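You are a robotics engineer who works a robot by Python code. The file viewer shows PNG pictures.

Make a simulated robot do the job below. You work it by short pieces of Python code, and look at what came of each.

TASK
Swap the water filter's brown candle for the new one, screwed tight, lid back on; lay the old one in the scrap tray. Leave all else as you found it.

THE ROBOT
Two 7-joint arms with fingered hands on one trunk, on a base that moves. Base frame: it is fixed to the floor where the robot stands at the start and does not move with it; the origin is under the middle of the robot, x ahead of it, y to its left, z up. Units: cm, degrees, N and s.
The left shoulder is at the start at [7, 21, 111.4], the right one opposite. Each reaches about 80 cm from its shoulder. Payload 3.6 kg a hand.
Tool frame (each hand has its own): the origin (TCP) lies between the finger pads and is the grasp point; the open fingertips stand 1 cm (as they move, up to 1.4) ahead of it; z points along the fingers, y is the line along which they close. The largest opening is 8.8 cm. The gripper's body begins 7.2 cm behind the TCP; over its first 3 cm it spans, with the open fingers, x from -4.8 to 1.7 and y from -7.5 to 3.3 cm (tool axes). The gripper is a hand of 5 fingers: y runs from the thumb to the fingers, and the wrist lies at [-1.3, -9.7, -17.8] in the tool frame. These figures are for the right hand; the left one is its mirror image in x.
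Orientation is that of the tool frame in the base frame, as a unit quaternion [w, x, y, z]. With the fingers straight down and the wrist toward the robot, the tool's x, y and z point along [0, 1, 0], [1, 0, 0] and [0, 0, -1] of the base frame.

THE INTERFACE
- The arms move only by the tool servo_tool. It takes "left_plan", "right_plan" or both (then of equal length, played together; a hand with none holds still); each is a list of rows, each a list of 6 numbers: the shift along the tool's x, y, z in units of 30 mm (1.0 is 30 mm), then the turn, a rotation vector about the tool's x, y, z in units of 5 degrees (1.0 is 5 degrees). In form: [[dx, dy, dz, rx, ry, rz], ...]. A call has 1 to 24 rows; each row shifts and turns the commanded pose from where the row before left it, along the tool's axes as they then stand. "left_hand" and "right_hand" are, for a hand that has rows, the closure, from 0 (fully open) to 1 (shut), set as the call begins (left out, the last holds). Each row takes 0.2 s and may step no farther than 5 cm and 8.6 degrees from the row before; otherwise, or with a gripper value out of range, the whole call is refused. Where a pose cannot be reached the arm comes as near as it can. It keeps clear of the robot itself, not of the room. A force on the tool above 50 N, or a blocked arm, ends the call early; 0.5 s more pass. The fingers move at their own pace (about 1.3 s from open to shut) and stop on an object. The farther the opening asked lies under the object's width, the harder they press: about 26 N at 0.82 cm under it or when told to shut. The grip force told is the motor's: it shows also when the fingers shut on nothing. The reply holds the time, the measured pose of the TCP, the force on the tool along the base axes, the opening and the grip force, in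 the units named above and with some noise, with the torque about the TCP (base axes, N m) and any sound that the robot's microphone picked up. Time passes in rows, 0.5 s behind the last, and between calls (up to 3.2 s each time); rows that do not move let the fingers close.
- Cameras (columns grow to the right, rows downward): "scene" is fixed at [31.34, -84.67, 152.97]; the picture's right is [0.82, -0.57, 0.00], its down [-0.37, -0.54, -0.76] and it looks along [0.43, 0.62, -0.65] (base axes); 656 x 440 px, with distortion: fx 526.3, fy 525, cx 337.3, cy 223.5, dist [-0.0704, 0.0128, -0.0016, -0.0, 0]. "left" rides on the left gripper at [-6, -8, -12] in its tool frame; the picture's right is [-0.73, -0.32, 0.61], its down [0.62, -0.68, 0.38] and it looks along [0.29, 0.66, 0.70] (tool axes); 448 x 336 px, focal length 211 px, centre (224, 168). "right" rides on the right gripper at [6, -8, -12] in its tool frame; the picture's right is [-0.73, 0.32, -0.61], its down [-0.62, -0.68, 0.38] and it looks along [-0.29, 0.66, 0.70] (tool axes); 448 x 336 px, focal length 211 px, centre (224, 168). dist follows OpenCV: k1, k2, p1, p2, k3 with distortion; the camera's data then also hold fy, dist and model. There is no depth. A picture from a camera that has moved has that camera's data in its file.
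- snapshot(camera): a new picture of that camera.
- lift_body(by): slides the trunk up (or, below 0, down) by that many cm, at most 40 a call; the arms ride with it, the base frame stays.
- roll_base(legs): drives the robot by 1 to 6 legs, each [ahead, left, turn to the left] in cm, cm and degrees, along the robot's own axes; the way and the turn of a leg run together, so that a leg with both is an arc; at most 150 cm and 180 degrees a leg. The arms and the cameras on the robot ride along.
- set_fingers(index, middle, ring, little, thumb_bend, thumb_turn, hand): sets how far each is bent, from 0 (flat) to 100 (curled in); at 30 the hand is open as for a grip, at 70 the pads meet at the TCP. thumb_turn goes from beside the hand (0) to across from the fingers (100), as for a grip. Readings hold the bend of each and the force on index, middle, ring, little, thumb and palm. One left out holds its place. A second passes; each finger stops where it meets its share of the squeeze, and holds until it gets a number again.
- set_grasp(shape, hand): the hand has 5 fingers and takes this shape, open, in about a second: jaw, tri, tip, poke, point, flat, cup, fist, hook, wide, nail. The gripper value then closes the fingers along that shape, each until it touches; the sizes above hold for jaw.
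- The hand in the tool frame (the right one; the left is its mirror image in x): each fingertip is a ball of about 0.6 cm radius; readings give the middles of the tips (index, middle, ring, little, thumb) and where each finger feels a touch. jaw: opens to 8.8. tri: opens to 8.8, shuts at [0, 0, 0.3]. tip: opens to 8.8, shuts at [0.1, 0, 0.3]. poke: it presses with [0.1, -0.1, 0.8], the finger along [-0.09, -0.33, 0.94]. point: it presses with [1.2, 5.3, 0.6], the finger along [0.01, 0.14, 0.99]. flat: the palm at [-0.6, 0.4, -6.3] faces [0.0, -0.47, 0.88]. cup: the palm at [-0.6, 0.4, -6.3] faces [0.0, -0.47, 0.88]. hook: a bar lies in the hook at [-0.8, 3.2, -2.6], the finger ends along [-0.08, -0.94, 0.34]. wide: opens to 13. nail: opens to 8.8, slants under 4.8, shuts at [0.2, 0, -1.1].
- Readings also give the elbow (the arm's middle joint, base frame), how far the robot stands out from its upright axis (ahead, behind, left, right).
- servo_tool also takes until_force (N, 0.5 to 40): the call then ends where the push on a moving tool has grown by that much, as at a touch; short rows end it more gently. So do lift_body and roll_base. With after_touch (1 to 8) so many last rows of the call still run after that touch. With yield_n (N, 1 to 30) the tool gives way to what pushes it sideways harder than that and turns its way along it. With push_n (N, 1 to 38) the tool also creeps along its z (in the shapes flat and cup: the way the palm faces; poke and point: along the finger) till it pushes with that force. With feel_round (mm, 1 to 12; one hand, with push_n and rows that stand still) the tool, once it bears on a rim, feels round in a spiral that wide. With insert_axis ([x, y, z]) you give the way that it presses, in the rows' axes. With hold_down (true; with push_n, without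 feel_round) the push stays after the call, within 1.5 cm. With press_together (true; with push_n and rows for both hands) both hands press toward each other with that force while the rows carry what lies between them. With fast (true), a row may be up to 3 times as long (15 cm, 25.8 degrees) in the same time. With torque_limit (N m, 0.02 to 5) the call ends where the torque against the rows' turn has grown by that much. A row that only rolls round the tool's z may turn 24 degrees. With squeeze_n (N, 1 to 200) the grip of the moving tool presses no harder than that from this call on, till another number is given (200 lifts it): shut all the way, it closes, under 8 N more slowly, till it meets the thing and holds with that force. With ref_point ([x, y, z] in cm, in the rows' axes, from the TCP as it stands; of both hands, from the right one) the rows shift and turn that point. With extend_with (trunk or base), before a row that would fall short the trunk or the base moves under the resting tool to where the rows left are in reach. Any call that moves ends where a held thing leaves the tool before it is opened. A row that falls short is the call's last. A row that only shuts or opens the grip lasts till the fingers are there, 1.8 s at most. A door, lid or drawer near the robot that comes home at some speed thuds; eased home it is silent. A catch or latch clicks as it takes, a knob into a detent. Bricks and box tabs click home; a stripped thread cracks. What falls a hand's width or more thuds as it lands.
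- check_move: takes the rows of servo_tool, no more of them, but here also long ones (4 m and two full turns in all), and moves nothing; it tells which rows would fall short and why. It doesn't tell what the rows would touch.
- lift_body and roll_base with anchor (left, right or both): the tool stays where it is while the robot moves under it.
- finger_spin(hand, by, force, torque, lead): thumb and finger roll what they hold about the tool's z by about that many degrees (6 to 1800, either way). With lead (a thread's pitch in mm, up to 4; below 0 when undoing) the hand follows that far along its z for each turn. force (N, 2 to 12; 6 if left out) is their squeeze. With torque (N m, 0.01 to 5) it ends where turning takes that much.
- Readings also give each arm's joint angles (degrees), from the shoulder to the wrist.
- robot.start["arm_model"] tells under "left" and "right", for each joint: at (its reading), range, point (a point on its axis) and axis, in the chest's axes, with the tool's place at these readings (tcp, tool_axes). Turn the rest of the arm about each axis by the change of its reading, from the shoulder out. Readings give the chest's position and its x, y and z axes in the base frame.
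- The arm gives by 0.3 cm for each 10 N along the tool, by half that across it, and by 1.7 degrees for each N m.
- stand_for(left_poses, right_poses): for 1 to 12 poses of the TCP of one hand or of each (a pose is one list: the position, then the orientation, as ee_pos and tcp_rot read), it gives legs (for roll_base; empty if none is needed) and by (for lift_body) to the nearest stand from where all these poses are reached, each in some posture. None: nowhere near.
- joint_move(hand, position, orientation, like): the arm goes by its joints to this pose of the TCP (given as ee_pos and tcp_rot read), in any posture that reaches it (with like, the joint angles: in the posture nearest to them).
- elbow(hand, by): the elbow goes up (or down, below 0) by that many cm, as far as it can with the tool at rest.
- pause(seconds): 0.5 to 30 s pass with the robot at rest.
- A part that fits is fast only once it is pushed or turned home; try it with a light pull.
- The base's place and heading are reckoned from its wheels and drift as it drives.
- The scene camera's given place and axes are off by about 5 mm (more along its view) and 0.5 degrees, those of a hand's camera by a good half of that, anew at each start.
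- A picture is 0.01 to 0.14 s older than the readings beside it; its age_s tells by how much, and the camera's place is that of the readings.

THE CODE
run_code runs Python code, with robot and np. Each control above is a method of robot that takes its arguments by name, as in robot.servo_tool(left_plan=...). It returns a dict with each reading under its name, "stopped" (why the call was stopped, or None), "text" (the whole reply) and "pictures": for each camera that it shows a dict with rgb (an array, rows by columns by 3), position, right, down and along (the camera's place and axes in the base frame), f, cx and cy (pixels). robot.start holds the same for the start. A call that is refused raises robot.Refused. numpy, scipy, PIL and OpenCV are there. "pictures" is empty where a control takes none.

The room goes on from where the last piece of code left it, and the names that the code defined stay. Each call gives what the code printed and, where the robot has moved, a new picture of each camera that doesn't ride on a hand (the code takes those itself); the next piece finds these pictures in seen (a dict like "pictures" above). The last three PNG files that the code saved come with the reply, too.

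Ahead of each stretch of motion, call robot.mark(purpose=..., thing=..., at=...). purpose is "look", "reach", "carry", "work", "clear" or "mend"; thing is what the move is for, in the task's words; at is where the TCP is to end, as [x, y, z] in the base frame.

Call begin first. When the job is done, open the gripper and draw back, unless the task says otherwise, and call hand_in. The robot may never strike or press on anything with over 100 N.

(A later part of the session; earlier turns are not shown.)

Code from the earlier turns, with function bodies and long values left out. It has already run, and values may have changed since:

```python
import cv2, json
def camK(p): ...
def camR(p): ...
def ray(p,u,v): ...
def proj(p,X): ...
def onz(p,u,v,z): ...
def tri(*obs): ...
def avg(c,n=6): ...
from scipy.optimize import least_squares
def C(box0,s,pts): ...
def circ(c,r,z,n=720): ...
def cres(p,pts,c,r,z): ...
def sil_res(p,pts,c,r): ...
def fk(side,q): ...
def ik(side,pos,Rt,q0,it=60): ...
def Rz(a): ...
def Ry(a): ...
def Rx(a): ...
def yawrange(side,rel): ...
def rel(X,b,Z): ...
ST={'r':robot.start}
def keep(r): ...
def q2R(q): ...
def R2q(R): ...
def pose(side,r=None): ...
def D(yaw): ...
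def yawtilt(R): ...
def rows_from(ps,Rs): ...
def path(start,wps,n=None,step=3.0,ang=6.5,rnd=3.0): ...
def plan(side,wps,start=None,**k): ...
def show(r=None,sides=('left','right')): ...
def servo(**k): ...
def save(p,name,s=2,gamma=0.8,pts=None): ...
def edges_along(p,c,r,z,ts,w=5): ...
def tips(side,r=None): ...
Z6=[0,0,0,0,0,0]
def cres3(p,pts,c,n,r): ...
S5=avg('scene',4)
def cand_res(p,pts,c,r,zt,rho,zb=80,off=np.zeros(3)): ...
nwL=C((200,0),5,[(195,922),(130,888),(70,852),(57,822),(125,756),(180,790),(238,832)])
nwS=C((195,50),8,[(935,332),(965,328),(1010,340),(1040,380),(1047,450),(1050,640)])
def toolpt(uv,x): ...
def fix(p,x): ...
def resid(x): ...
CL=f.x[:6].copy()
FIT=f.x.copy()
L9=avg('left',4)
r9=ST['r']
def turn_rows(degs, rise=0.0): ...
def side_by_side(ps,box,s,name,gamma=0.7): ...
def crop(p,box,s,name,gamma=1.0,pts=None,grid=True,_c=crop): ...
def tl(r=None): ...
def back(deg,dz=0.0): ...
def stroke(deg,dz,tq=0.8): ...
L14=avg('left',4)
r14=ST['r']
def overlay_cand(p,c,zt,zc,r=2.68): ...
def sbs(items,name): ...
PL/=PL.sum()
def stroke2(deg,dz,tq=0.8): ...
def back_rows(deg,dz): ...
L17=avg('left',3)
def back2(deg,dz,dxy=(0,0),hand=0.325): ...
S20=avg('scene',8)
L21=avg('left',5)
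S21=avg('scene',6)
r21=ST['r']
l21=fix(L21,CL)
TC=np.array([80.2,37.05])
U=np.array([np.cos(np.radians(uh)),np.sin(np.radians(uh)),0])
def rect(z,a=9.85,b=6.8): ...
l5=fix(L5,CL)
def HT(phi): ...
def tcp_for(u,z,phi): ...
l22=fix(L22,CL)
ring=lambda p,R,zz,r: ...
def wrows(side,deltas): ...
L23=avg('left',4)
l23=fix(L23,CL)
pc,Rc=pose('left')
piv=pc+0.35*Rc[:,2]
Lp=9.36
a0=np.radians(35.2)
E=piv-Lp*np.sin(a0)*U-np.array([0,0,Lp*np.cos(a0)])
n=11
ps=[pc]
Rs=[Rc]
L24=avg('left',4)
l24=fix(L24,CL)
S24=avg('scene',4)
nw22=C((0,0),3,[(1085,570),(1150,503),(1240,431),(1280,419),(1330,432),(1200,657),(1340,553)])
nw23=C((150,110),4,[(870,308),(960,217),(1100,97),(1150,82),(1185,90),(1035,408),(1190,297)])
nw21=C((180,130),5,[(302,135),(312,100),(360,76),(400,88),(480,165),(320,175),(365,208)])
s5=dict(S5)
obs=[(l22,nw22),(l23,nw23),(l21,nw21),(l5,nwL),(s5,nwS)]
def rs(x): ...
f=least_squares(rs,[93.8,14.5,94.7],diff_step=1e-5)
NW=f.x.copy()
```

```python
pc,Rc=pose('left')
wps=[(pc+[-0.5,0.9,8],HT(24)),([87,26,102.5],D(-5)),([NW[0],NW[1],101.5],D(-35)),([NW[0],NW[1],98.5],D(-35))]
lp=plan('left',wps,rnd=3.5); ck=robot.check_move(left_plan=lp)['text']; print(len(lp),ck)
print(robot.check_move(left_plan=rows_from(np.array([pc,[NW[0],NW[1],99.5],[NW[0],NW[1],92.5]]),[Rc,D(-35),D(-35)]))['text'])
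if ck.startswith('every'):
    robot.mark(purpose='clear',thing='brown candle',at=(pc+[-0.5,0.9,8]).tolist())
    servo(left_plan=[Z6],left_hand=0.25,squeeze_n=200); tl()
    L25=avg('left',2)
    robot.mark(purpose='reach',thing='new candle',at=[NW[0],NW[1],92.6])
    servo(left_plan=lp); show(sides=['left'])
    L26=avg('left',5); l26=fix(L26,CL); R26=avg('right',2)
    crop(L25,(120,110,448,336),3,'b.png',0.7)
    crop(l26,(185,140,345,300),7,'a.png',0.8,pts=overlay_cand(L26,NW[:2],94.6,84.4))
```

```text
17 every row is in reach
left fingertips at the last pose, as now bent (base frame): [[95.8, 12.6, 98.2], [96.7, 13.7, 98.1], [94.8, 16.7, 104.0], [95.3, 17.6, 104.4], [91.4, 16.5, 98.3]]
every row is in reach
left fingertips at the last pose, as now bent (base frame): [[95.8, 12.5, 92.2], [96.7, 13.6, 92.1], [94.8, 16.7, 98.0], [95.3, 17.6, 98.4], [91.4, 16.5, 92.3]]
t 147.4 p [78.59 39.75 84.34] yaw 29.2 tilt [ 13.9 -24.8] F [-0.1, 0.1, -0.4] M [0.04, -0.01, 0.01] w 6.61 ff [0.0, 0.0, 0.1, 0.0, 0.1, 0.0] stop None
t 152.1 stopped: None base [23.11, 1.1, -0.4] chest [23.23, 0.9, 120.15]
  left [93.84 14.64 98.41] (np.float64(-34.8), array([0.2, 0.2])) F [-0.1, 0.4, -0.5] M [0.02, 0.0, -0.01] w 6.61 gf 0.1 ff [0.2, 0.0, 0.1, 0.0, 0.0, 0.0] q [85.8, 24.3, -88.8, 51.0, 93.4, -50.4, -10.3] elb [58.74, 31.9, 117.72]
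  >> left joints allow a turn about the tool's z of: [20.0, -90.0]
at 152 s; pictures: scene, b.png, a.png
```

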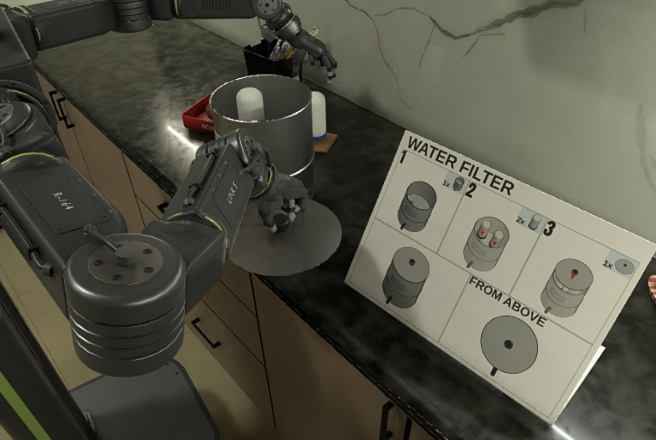

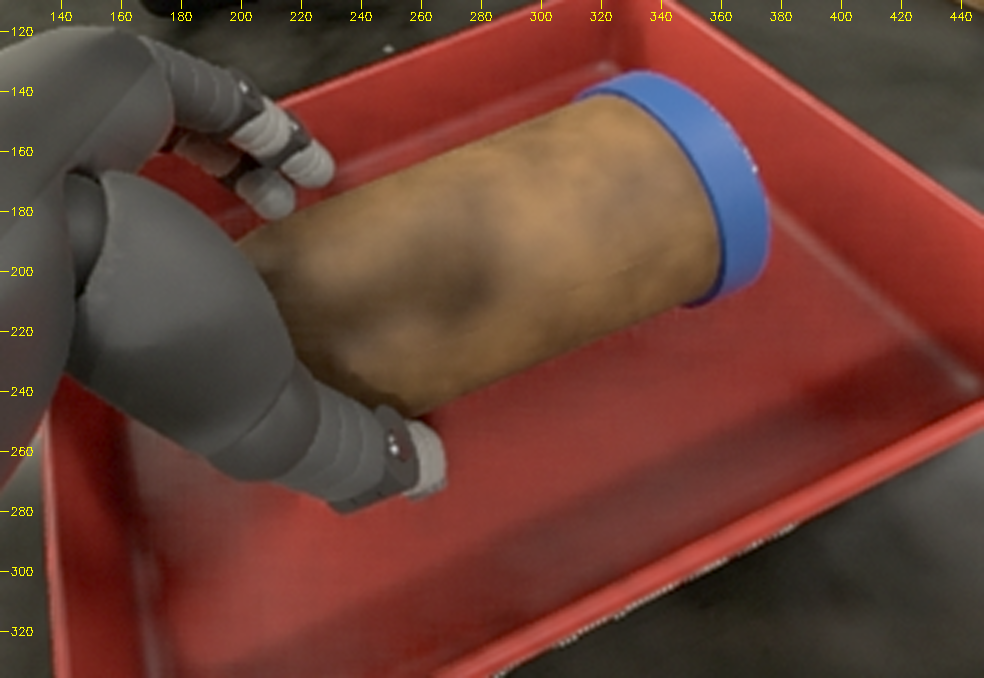

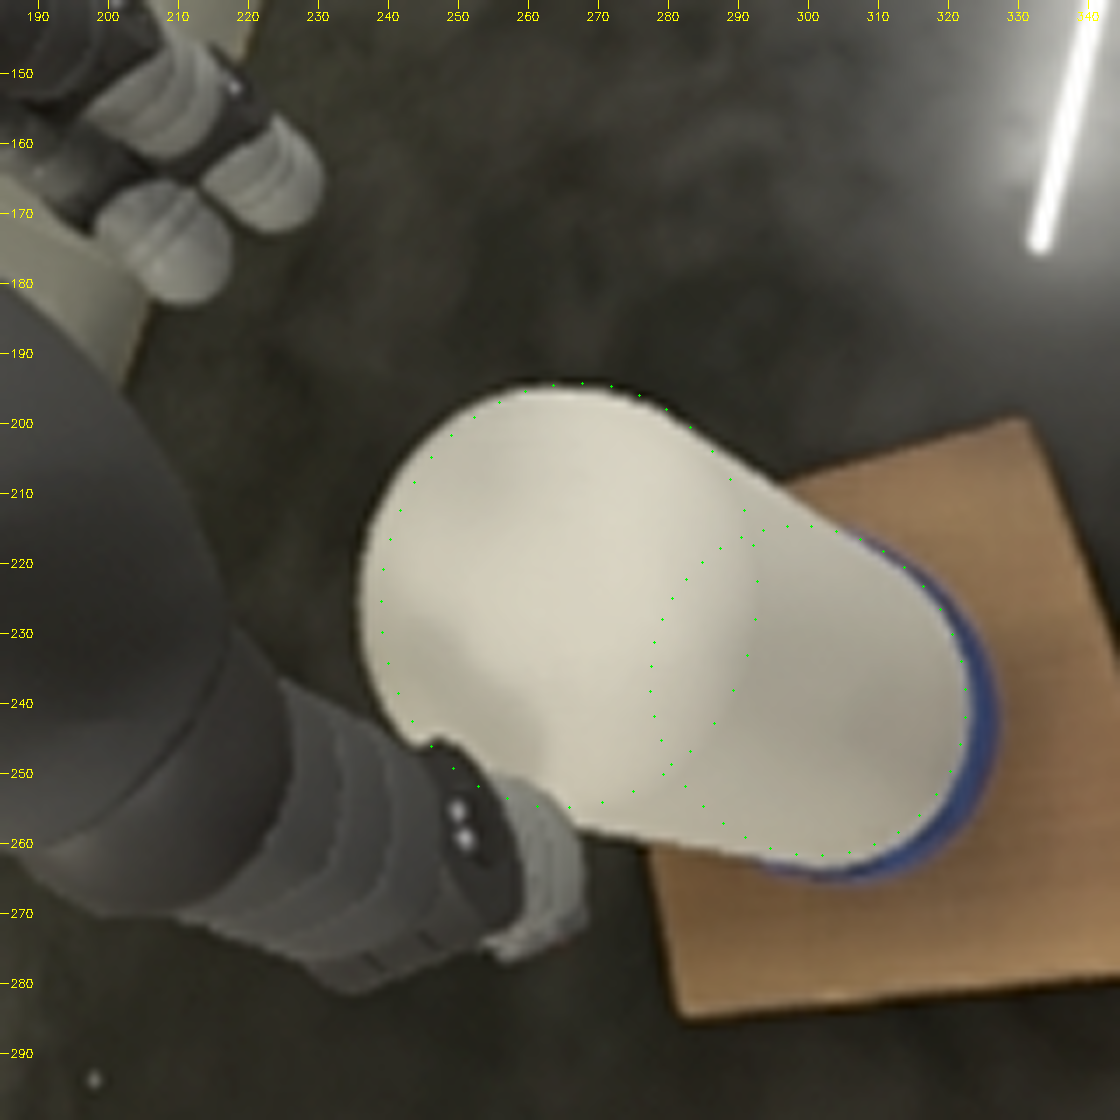

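```python
GN=np.array([93.98,14.8,92.5])
robot.mark(purpose='reach',thing='new candle',at=GN.tolist())
servo(left_plan=plan('left',[(GN+[0,0,4],D(-35)),(GN,D(-35))],n=6,rnd=1),until_force=6); tl()
if ST['r']['stopped'] is None:
    L27=avg('left',3)
    servo(left_plan=[Z6]*2,left_hand=1.0); tl(); print(ST['r']['left_touch'])
L28=avg('left',4); r28=ST['r']
sbs([(L9,(190,150,330,280),5,0.7,None),(L28,(190,150,330,280),5,0.8,None)],'a.png')
```

```text
t 155.0 p [94.15 14.96 92.6 ] yaw -34.8 tilt [-0.3 -0.3] F [-0.1, 0.2, 0.6] M [0.04, 0.02, 0.02] w 6.61 ff [0.0, 0.1, 0.1, 0.0, 0.0, 0.1] stop None
t 156.7 p [94.13 14.98 92.57] yaw -34.8 tilt [-0.3 -0.3] F [-0.6, 0.1, 0.3] M [0.0, 0.04, -0.01] w 4.03 ff [11.9, 12.5, 0.1, 0.0, 24.5, 0.0] stop None
[[-0.65, 2.58, 0.38], [0.78, 2.61, 0.25], None, None, [-0.12, -2.63, 0.31]]
at 157 s; pictures: scene, a.png
```

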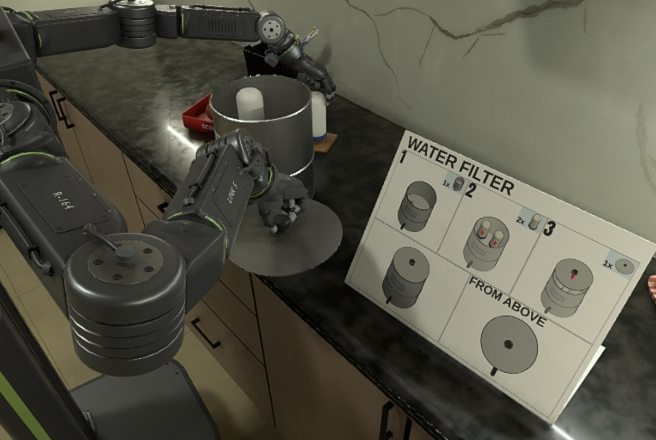

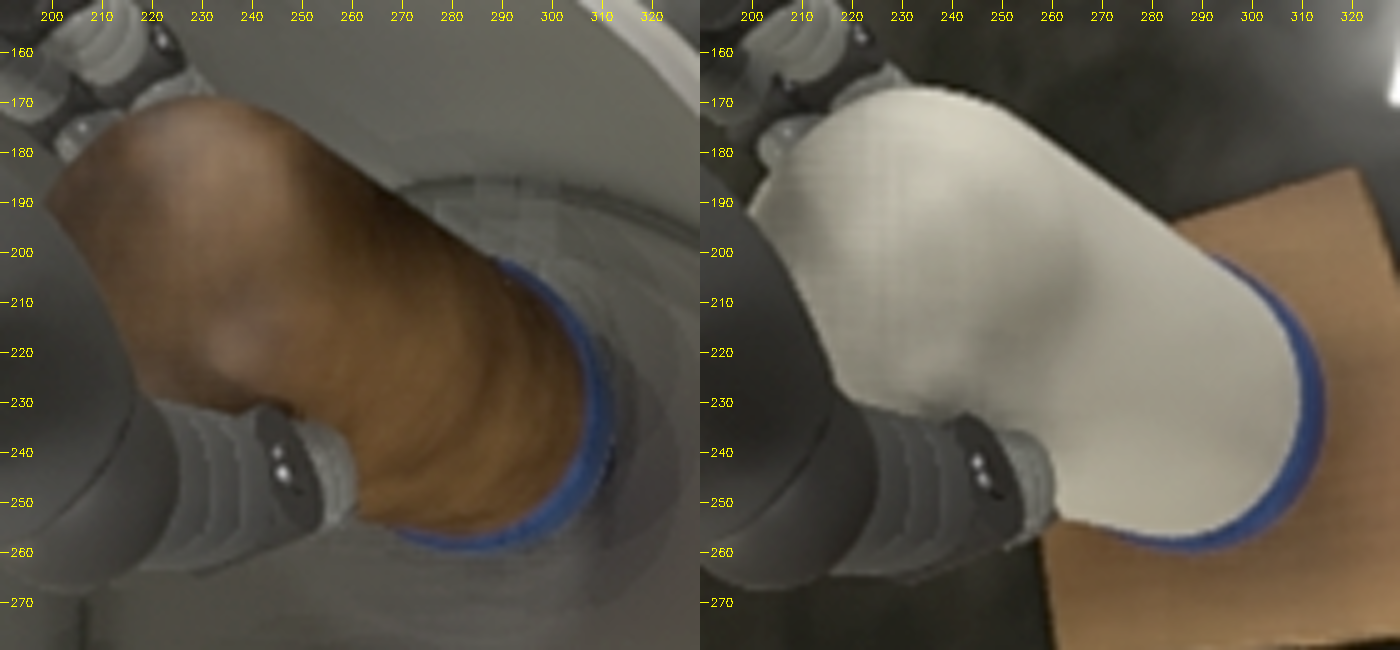

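```python
SK=np.array([74.25,-2.2])
robot.mark(purpose='carry',thing='new candle',at=[SK[0],SK[1],104.0])
servo(left_plan=[[0,0,-d/3,0,0,0] for d in [.4,.6,.7,.8]],until_force=7); tl()
L29=avg('left',3); crop(L29,(190,130,400,300),5,'b.png',0.7)
if not ST['r']['stopped']:
    wps=[([93.5,14.5,104],D(-28)),([87,9,119.5],D(0)),([SK[0],SK[1],119.5],D(30)),([SK[0],SK[1],116.5],D(34))]
    lp=plan('left',wps,rnd=3.5); ck=robot.check_move(left_plan=lp)['text']; print(len(lp),ck)
    ps,Rs=path(pose('left'),wps,rnd=3.5)
    for p,R in zip(ps,Rs): b=p+10.3*R[:,2]; print(b,round(np.linalg.norm(b[:2]-[73.8,2.4]),1))
```

```text
t 158.2 p [94.15 14.97 95.11] yaw -34.8 tilt [-0.3 -0.3] F [-0.4, -0.4, -2.5] M [-0.02, 0.0, 0.02] w 3.9 ff [12.9, 13.1, 0.0, 0.0, 25.7, 0.0] stop None
18 every row is in reach
left fingertips at the last pose, as now bent (base frame): [[76.9, -1.2, 116.1], [76.1, 0.0, 116.1], [72.5, -0.6, 121.9], [72.0, 0.2, 122.3], [71.6, -3.8, 116.1]]
[94.1  14.92 84.81] 23.9
[94.02 14.86 86.09] 23.8
[93.85 14.75 88.51] 23.5
[93.62 14.57 91.34] 23.3
[93.1  14.16 94.06] 22.6
[92.26 13.45 96.65] 21.5
[91.21 12.57 99.15] 20.2
[ 90.16  11.68 101.66] 18.8
[ 89.11  10.79 104.16] 17.5
[ 88.04   9.88 106.62] 16.1
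[ 86.65   8.68 108.35] 14.3
[ 84.85   7.11 109.15] 12.0
[ 82.73   5.25 109.2 ] 9.4
[ 80.58   3.36 109.2 ] 6.9
[ 78.44   1.48 109.2 ] 4.7
[ 76.35  -0.36 109.12] 3.8
[ 74.79  -1.73 108.34] 4.2
[ 74.25  -2.2  107.06] 4.6
[ 74.25  -2.2  106.2 ] 4.6
at 158 s; pictures: scene, b.png
```

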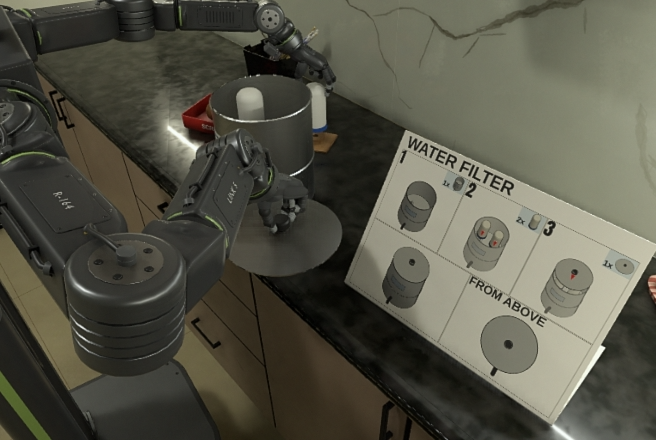

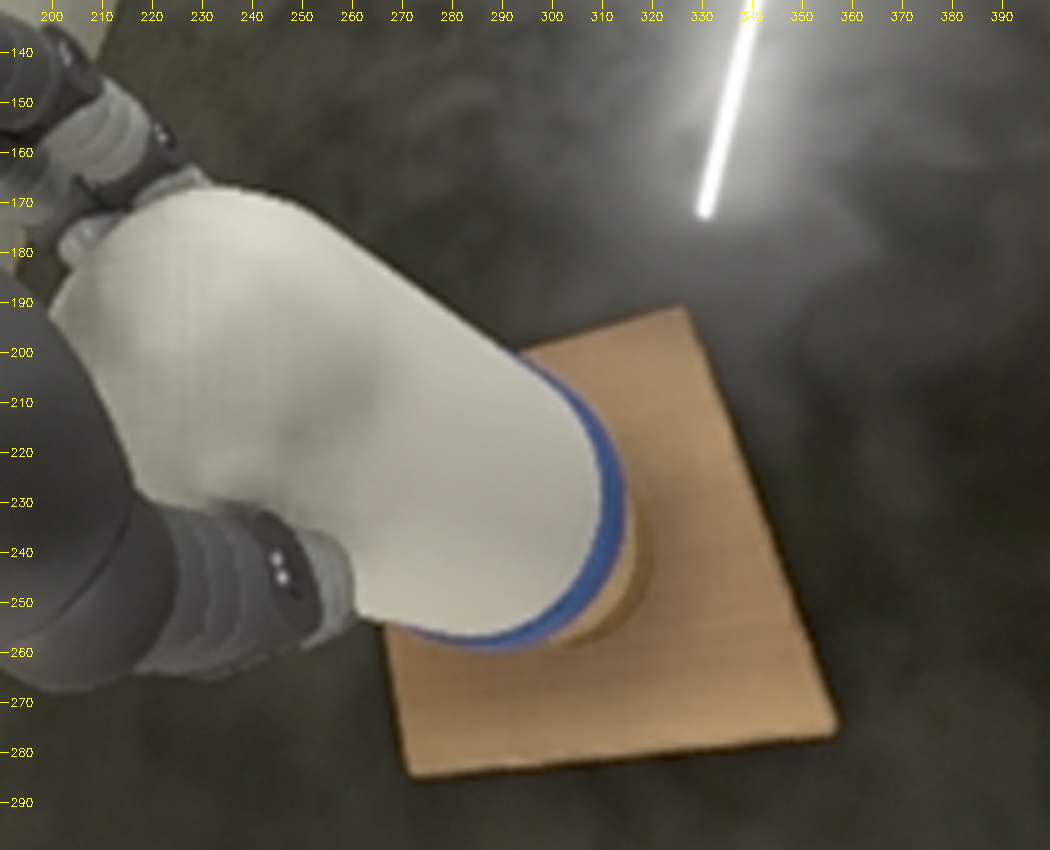

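```python
servo(left_plan=lp); show(sides=['left']); r30=ST['r']; print(r30['left_touch'])
L30=avg('left',6); S30=avg('scene',6)
sbs([(L21,(190,150,350,280),4,0.7,None),(L30,(190,150,350,280),4,0.8,None)],'a.png')
sbs([(S21,(235,0,305,125),8,0.7,None),(S30,(235,0,305,125),8,0.8,None)],'b.png')
```

```text
t 162.4 stopped: None base [23.11, 1.1, -0.4] chest [23.23, 0.71, 120.35]
  left [ 73.92  -2.18 116.38] (np.float64(33.8), array([0.4, 0.2])) F [-0.1, 0.8, -1.3] M [0.01, 0.0, 0.0] w 3.85 gf 26.4 ff [13.1, 12.8, 0.0, 0.0, 25.4, 0.1] q [138.5, -1.9, -121.9, 88.1, 106.4, -79.1, 109.5] elb [51.12, 18.66, 142.06]
  >> left joints allow a turn about the tool's z of: [150.0, -20.0]
[[-0.66, 2.58, 0.32], [0.71, 2.64, 0.32], None, None, [0.01, -2.6, 0.28]]
at 162 s; pictures: scene, a.png, b.png
```

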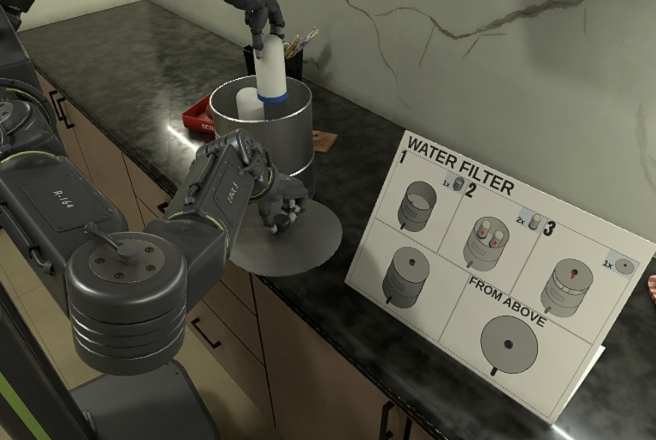

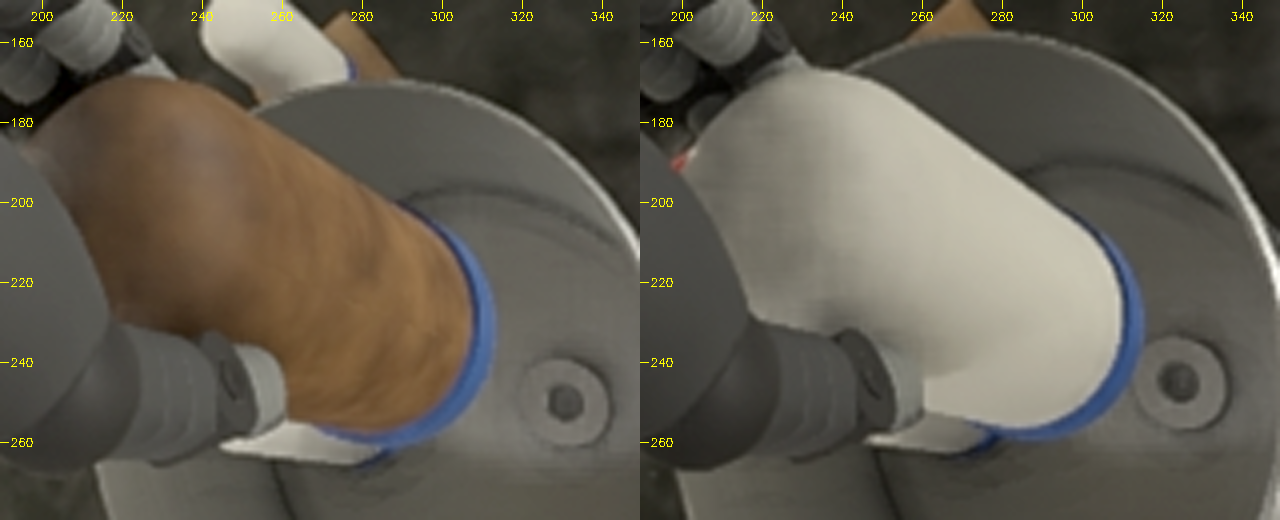

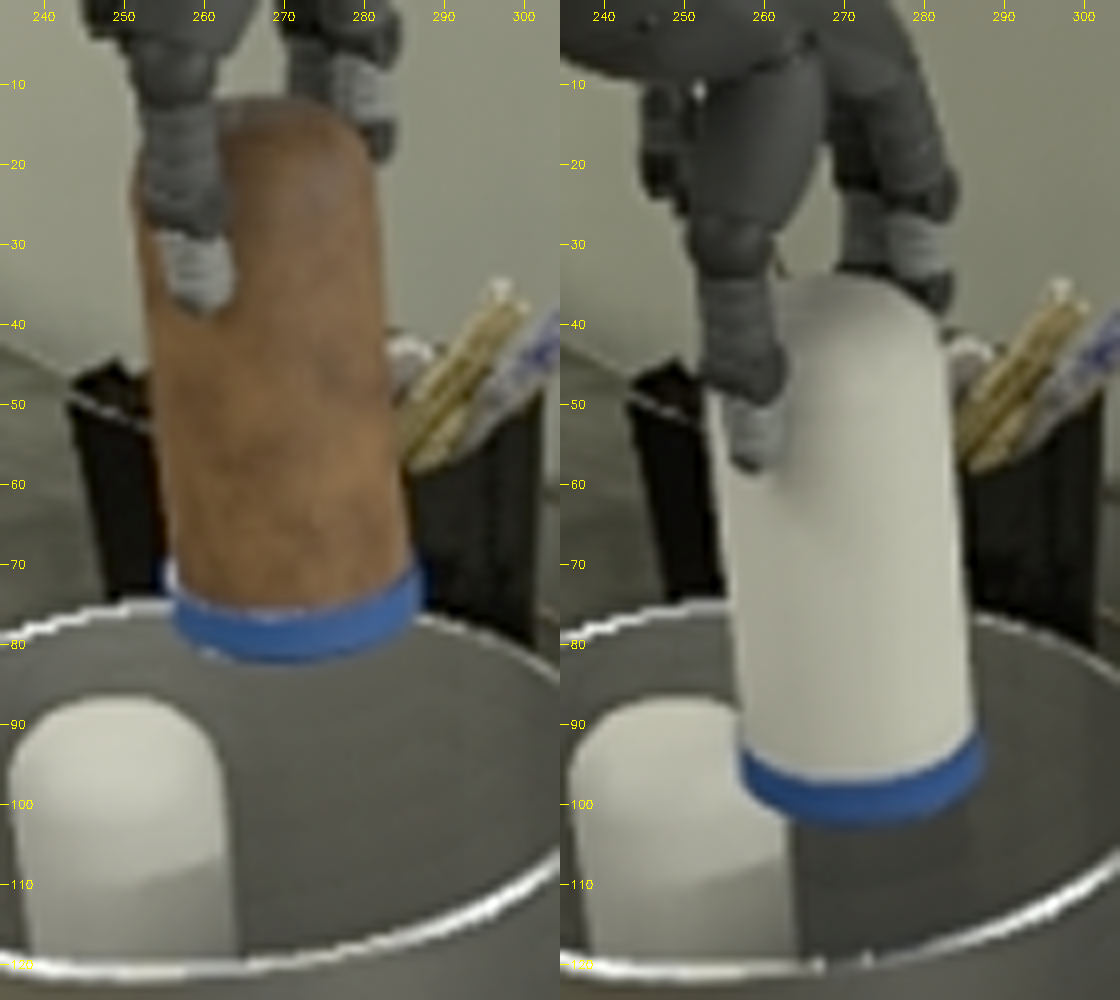

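```python
tc0={'position':np.array([-6,-8,-12.]),'f':210.7,'cx':224.,'cy':168.}
pp,RRr=pose('left',r30)
for k in ['right','down','along']: tc0[k]=RRr.T@L30[k]
print(RRr.T@(L30['position']-pp),tc0)
tcam=fix(tc0,CL)
def sil_model(x,Rb=2.68,rho=1.5,Lc=10.2,Rc_=2.85,Lb=11.3):
    x0,y0,sx,sy,zt=x; ax=np.array([sx,sy,1.]);ax/=np.linalg.norm(ax); top=np.array([x0+sx*zt,y0+sy*zt,zt])
    e1=np.cross([0,1,0],ax);e1/=np.linalg.norm(e1);e2=np.cross(ax,e1)
    t=np.linspace(0,2*np.pi,90,endpoint=False); cr=np.outer(np.cos(t),e1)+np.outer(np.sin(t),e2)
    body=[top+ax*(rho-rho*np.cos(a))+cr*(Rb-rho+rho*np.sin(a)) for a in np.linspace(0,np.pi/2,10)]+[top+ax*Lc+cr*Rb]
    return proj(tcam,np.vstack(body)).astype(np.float32)
def hull_pts(x):
    h=cv2.convexHull(sil_model(x))[:,0].astype(float); h=np.vstack([h,h[:1]]); s=np.r_[0,np.cumsum(np.linalg.norm(np.diff(h,axis=0),axis=1))]
    u=np.arange(0,s[-1],3.); P=np.c_[np.interp(u,s,h[:,0]),np.interp(u,s,h[:,1])]; Tn=np.roll(P,-1,0)-np.roll(P,1,0); N=np.c_[Tn[:,1],-Tn[:,0]]; N/=np.linalg.norm(N,axis=1)[:,None]
    return P,N
def fit_in_hand(p,x=(0,0,0,0,-2.0),w=4,name=None,skip=None):
    img=cv2.GaussianBlur(p['rgb'].astype(np.float32),(0,0),0.6); x=np.array(x,float)
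    for it in range(3):
        P,N=hull_pts(x); E=[]
        for q,n in zip(P,N):
            if q[0]<204 or (q[0]<266 and q[1]>200): continue
            if skip and skip(q): continue
            s=np.arange(-w,w+.01,.1); xy=(q+s[:,None]*n).astype(np.float32)
            v=cv2.remap(img,xy[:,0][None],xy[:,1][None],cv2.INTER_CUBIC)[0]
            d=np.linalg.norm(v[10:]-v[:-10],axis=1); E.append(xy[d.argmax()+5])
        def rs(x):
            h=cv2.convexHull(sil_model(x)); return np.array([cv2.pointPolygonTest(h,(float(e[0]),float(e[1])),True) for e in E])
        f=least_squares(rs,x,loss='soft_l1',f_scale=0.4,jac=lambda x:np.array([(rs(x+h*e)-rs(x-h*e))/(2*h) for e,h in zip(np.eye(5),[.02,.02,.003,.003,.03])]).T); x=f.x; w=2.5
    if name: crop(p,(190,150,330,280),6,name,0.7,pts=np.vstack([E]))
    return x,np.median(abs(f.fun))
res={}
for nm,p,r in [('L9',L9,r9),('L14',L14,r14),('L21',L21,r21),('L28',L28,r28),('L30',L30,r30)]:
    x,e=fit_in_hand(p,name={'L9':'a.png','L30':'b.png'}.get(nm)); res[nm]=x; pq,Rq=pose('left',r)
    zs=x[4]+12.0; stem=np.array([x[0]+x[2]*zs,x[1]+x[3]*zs,zs])
    print(nm,x[:2],np.degrees(x[2:4]),round(x[4],2),'err',round(e,2),'stem tool',stem,'stem base',pq+Rq@stem,'head base',pq+Rq@np.r_[x[:2],0])
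```

```text
[ -6.22  -7.93 -12.04] {'position': array([ -6.,  -8., -12.]), 'f': 210.7, 'cx': 224.0, 'cy': 168.0, 'right': array([-0.73, -0.32,  0.61]), 'down': array([ 0.62, -0.68,  0.38]), 'along': array([0.29, 0.66, 0.7 ])}
L9 [ 0.25 -0.06] [-1.56 -2.09] -2.05 err 0.37 stem tool [-0.02 -0.42  9.95] stem base [73.64 -2.02 92.85] head base [ 74.11  -2.   102.8 ]
L14 [ 0.07 -0.5 ] [-1.24  0.23] -2.43 err 0.55 stem tool [-0.14 -0.47  9.57] stem base [73.76 -2.01 93.25] head base [ 73.9   -1.82 102.82]
L21 [ 0.19 -0.29] [-1.6  -1.58] -2.2 err 0.24 stem tool [-0.08 -0.56  9.8 ] stem base [ 73.96  -2.48 110.1 ] head base [ 74.02  -2.1  119.9 ]
L28 [-0.21 -0.47] [0.67 0.28] -1.93 err 0.11 stem tool [-0.09 -0.42 10.07] stem base [93.69 15.1  82.5 ] head base [93.62 15.08 92.57]
L30 [-0.14 -0.25] [-0.66 -1.66] -2.13 err 0.21 stem tool [-0.26 -0.54  9.87] stem base [ 73.68  -2.66 106.51] head base [ 73.79  -2.44 116.38]
at 162 s; pictures: a.png, b.png
```

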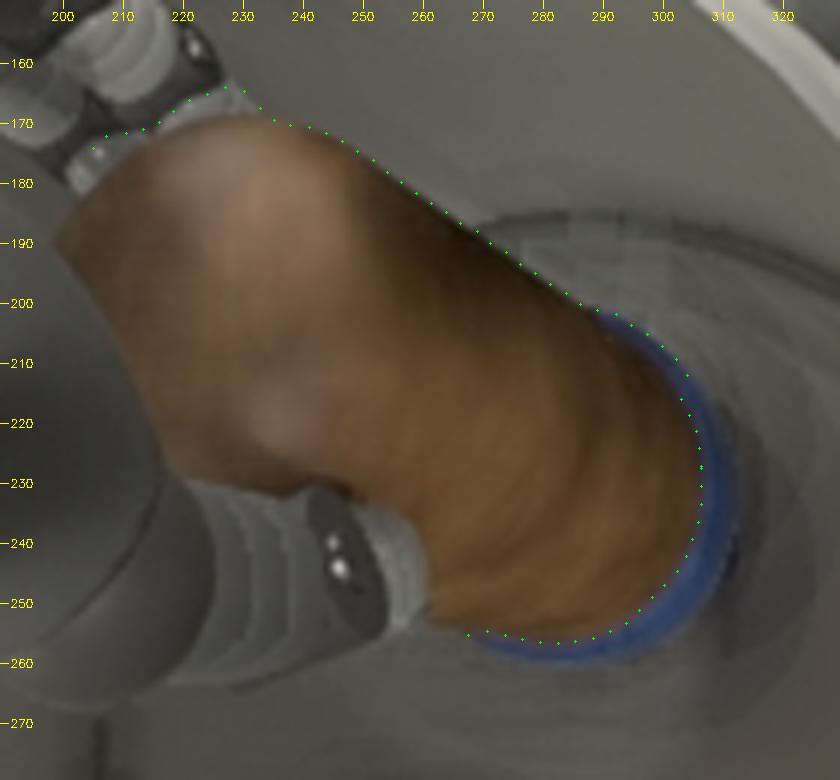

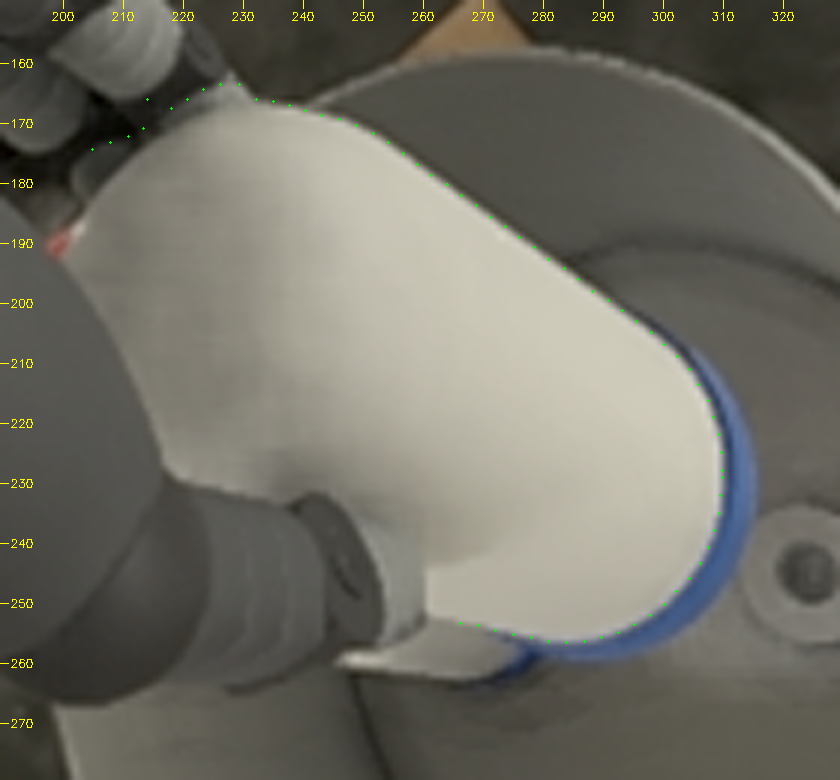

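```python
AIM=np.array([74.15,-2.06])
robot.mark(purpose='carry',thing='new candle',at=[AIM[0],AIM[1],103.1])
lp=plan('left',[([AIM[0],AIM[1],112],D(44)),([AIM[0],AIM[1],105.3],D(57))],n=7,rnd=2); ck=robot.check_move(left_plan=lp)['text']; print(ck)
if ck.startswith('every'):
    servo(left_plan=lp); tl()
    r=keep(robot.snapshot(camera='left')) if False else None
    L31=avg('left',4); crop(L31,(150,110,448,336),4,'a.png',0.7)
    rs_=[robot.snapshot(camera='left') for _ in range(5)]
    print([x.get('left_ee_pos') for x in rs_])
```

```text
every row is in reach
left fingertips at the last pose, as now bent (base frame): [[76.5, -0.1, 105.0], [75.2, 0.7, 105.0], [72.3, -1.3, 110.8], [71.5, -0.7, 111.3], [72.7, -4.5, 105.0]]
t 164.3 p [ 74.31  -2.16 105.14] yaw 57.0 tilt [-0.6 -0.1] F [1.3, -0.3, -2.0] M [0.0, -0.02, 0.0] w 3.86 ff [13.3, 13.3, 0.1, 0.1, 25.6, 0.0] stop None
[None, None, None, None, None]
at 164 s; pictures: scene, a.png
```

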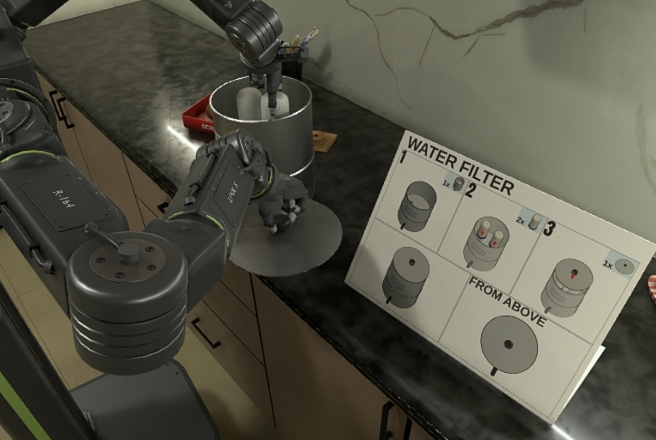

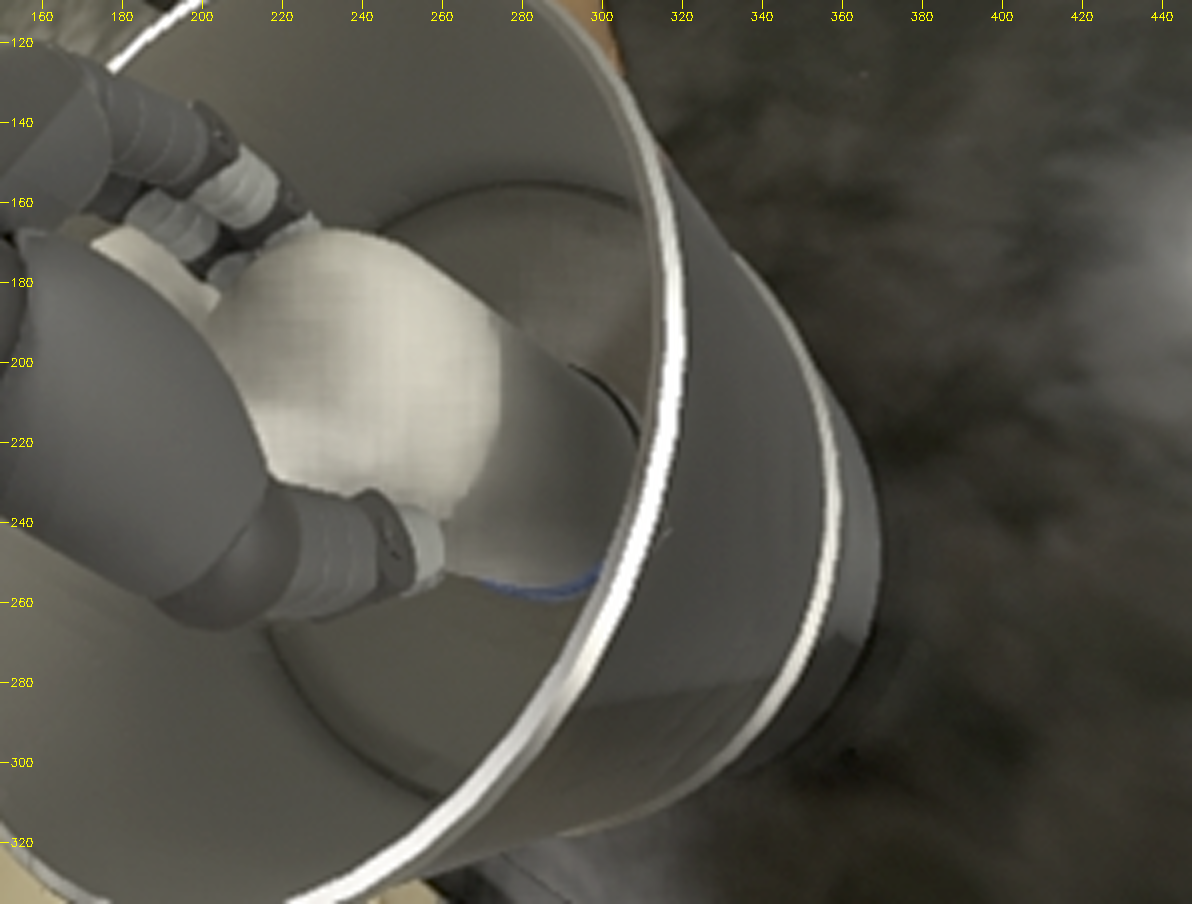

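```python
pc,Rc=pose('left')
tgtR=Ry(-0.4)@Rc
ps=[pc]+[pc+np.array([-0.12,0.1,0])*min(1,k/2)+[0,0,-0.25*k] for k in range(1,13)]
Rs=[Rc]+[tgtR]*12
print(yawtilt(tgtR))
servo(left_plan=rows_from(np.array(ps),Rs),until_force=5); tl(); print(ST['r']['left_touch'])
L32=avg('left',4); S32=avg('scene',8)
crop(L32,(150,110,448,336),4,'a.png',0.7)
sbs([(S20,(245,85,300,125),13,0.6,None),(S32,(245,85,300,125),13,0.9,None)],'b.png')
```

```text
(np.float64(57.0), array([-0.2, -0.1]))
t 166.7 p [ 74.13  -2.09 103.47] yaw 56.9 tilt [-0.1 -0.3] F [-1.1, -2.7, 0.4] M [-0.01, -0.02, -0.03] w 3.86 ff [12.3, 12.5, 0.1, 0.1, 26.1, 0.1] stop stopped in row 10 (left hand): the force on the tool changed by as much as was asked; the commanded pose now lies on the row's line, as far along as the tool got
  >> stopped in row 10 (left hand): the force on the tool changed by as much as was asked; the commanded pose now lies on the row's line, as far along as the tool got
[[-0.58, 2.43, 0.29], [0.53, 2.48, 0.41], None, None, [0.15, -2.7, 0.33]]
at 167 s; pictures: scene, a.png, b.png
```

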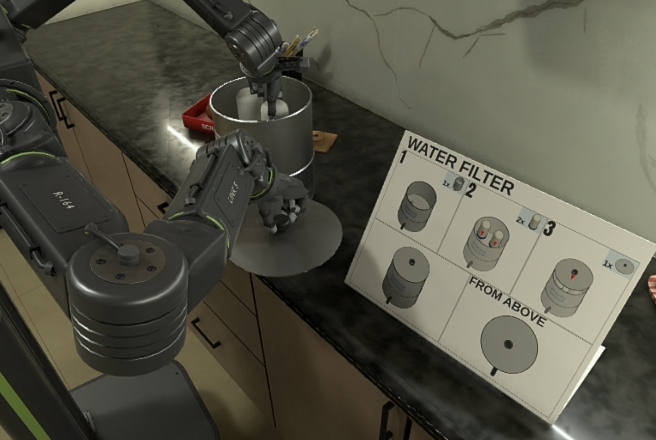

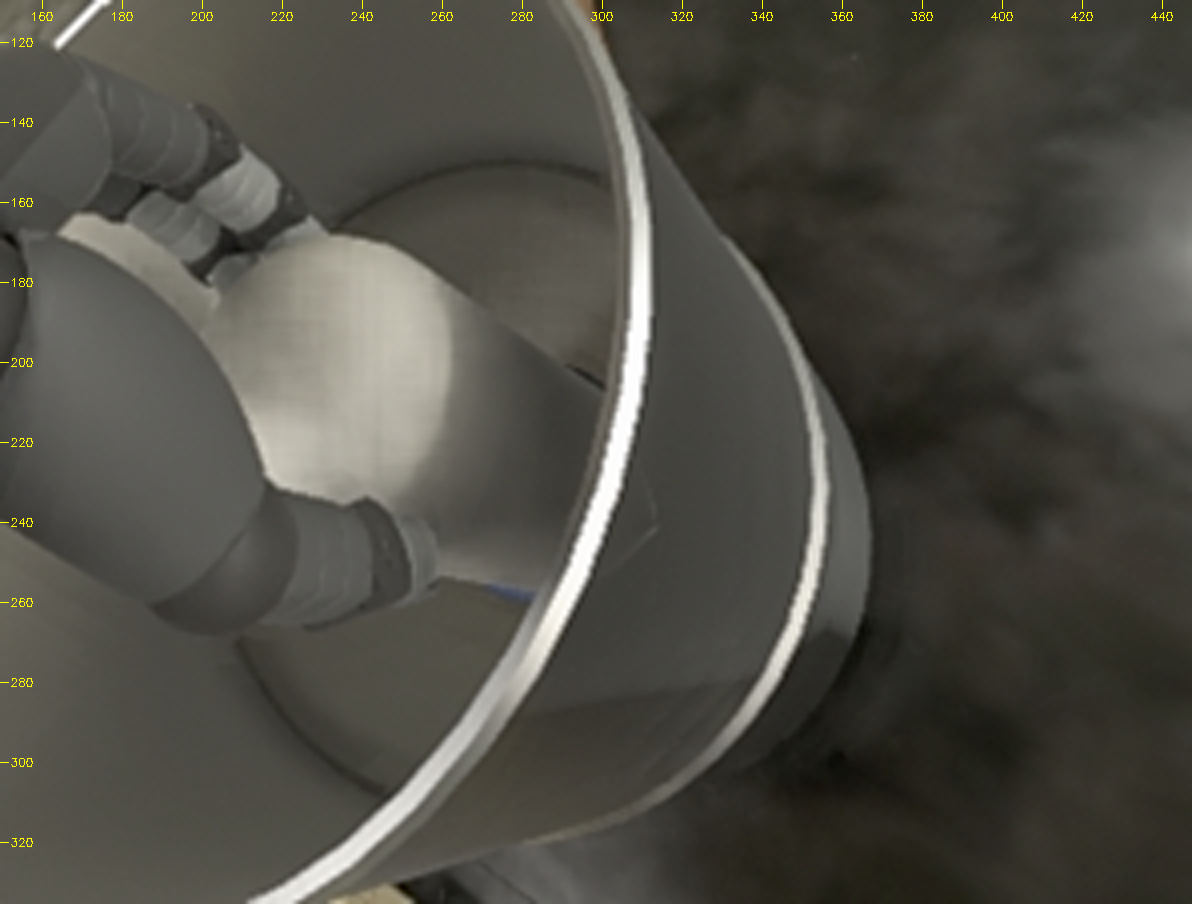

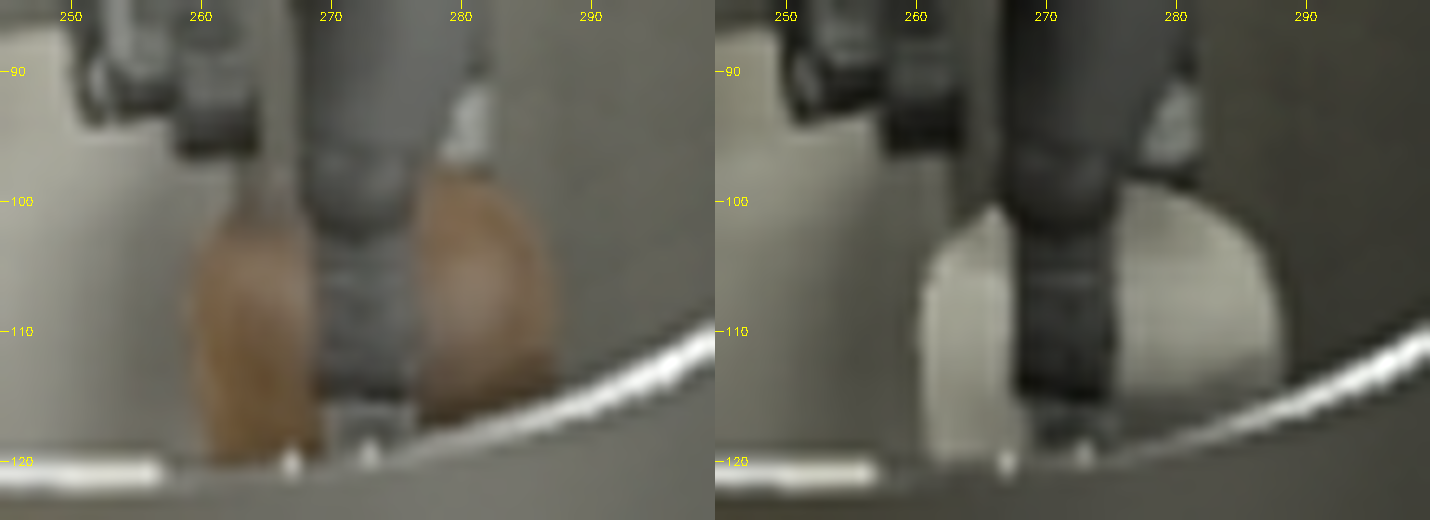

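```python
def about_axis(deg,prof,c_tool,dz=0.0,first=(0,0,0)):
    pc,Rc=pose('left'); ps=[pc];Rs=[Rc]; c=pc+Rc@np.array(c_tool); a=0
    for w in prof:
        a+=w; R=Rc@Rz(-deg*a); ps.append(c+np.array(first)*min(1,a*4)-R@np.array(c_tool)+[0,0,dz*a]); Rs.append(R)
    return rows_from(np.array(ps),Rs)
robot.mark(purpose='work',thing='new candle',at=[74.25,-2.2,102.5])
rows=about_axis(-180,PL,(-0.16,0.05,0),0,(-0.02,-0.06,0))
print(robot.check_move(left_plan=rows)['text'])
servo(left_plan=rows,push_n=5,torque_limit=0.35); tl(); print(ST['r']['left_touch'])
L33=avg('left',4); S33=avg('scene',6)
sbs([(L17,(190,150,330,280),5,0.7,None),(L33,(190,150,330,280),5,0.8,None)],'a.png')
```

```text
every row is in reach
left fingertips at the last pose, as now bent (base frame): [[72.3, -4.1, 103.2], [73.5, -4.9, 103.2], [76.4, -2.9, 109.1], [77.2, -3.5, 109.6], [76.2, 0.3, 103.2]]
t 169.8 p [ 74.41  -2.2  103.36] yaw -122.9 tilt [-0.  -0.1] F [-2.3, -2.2, 3.5] M [-0.07, 0.01, 0.05] w 3.87 ff [14.5, 14.5, 0.1, 0.0, 24.6, 0.1] stop None
[[-0.62, 2.69, 0.33], [0.57, 2.58, 0.41], None, None, [-0.03, -2.44, 0.2]]
at 170 s; pictures: scene, a.png
```

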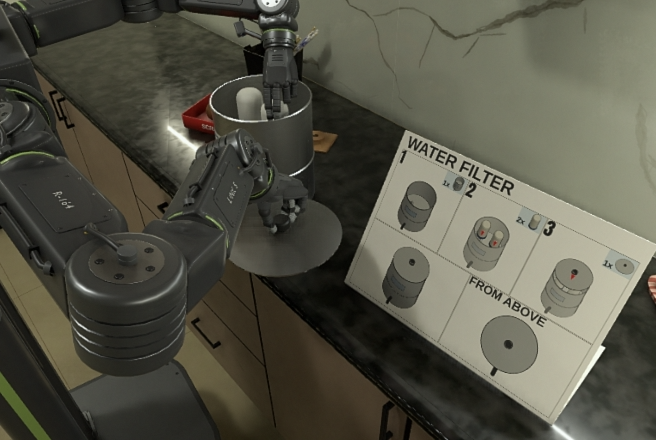

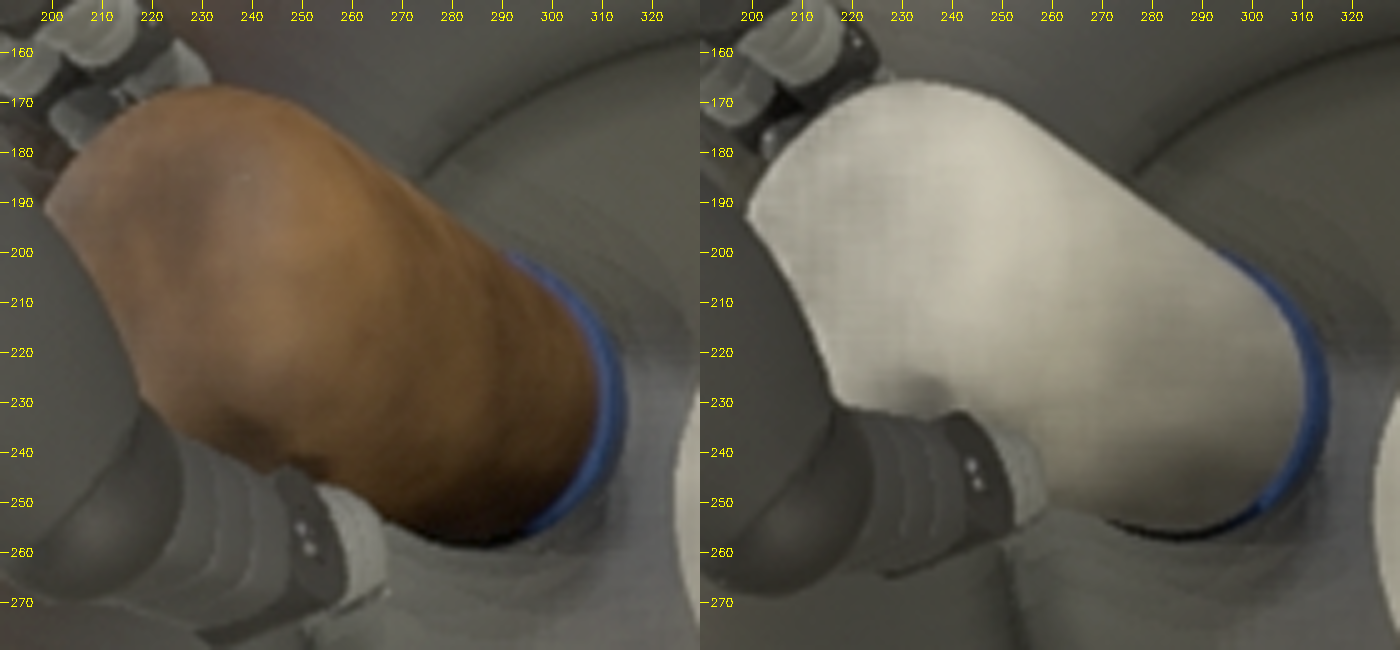

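```python
servo(left_plan=[[0,0,-0.15/3,0,0,0]]*3,until_force=12); tl()
```

```text
t 170.6 p [ 74.47  -2.21 103.55] yaw -123.0 tilt [-0.3 -0. ] F [-2.7, -1.7, -5.7] M [-0.01, 0.01, 0.02] w 3.87 ff [14.5, 13.5, 0.0, 0.0, 23.6, 0.0] stop None
at 171 s; pictures: scene
```

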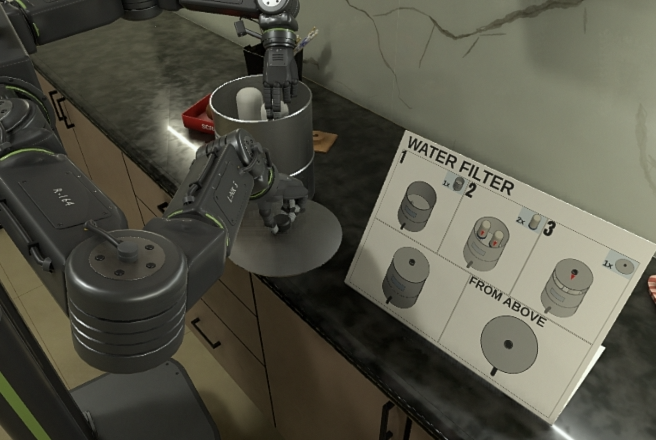

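```python
turned=180
def screw(deg,dz,tq):
    servo(left_plan=[Z6],left_hand=1.0); y0=yawtilt(pose('left')[1])[0]
    servo(left_plan=[[0,0,float(-dz*w/3),0,0,float(-deg*w/5)] for w in PL],torque_limit=tq); tl()
    return y0-yawtilt(pose('left')[1])[0]
back2(180.5,-0.55,(-0.25,0.0))
for i in range(3):
    if ST['r']['stopped']: break
    turned+=screw(-181,-0.14,0.3)
    if ST['r']['stopped'] or i==2: break
    back2(181,0.06)
print(turned)
S34=avg('scene',8); L34=avg('left',3)
sbs([(S5,(245,85,300,125),13,0.6,None),(S34,(245,85,300,125),13,0.9,None)],'a.png')
```

```text
t 175.1 p [ 74.27  -2.27 103.24] yaw 57.6 tilt [ 0.2 -0.2] F [0.8, 0.0, -0.4] M [0.03, 0.01, -0.03] w 5.83 ff [0.0, 0.0, 0.0, 0.0, 0.0, 0.0] stop None
t 179.8 p [ 74.3   -2.1  103.09] yaw -123.4 tilt [-0.1 -0.2] F [0.8, -1.0, 2.4] M [-0.02, 0.04, 0.0] w 3.94 ff [13.7, 12.6, 0.1, 0.0, 25.4, 0.0] stop None
t 183.6 p [ 74.25  -2.13 103.19] yaw 57.4 tilt [ 0.2 -0.1] F [0.0, 0.5, 0.0] M [0.03, -0.01, 0.01] w 5.95 ff [0.1, 0.0, 0.0, 0.0, 0.1, 0.0] stop None
t 187.9 p [ 74.35  -2.29 103.16] yaw -123.5 tilt [ 0.2 -0.3] F [-1.4, -1.5, 1.4] M [-0.06, 0.02, 0.02] w 3.86 ff [12.5, 15.1, 0.1, 0.0, 24.9, 0.1] stop None
t 191.8 p [ 74.18  -2.2  103.15] yaw 57.6 tilt [ 0.4 -0.1] F [0.5, -0.8, -0.3] M [0.01, 0.02, 0.01] w 5.86 ff [0.0, 0.0, 0.0, 0.0, 0.0, 0.0] stop None
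t 196.3 p [ 74.43  -2.28 103.04] yaw -123.2 tilt [ 0.3 -0.2] F [1.2, -1.7, 4.4] M [-0.02, 0.03, 0.02] w 3.97 ff [13.4, 13.2, 0.0, 0.0, 25.6, 0.0] stop None
722.3000000000001
at 196 s; pictures: scene, a.png
```

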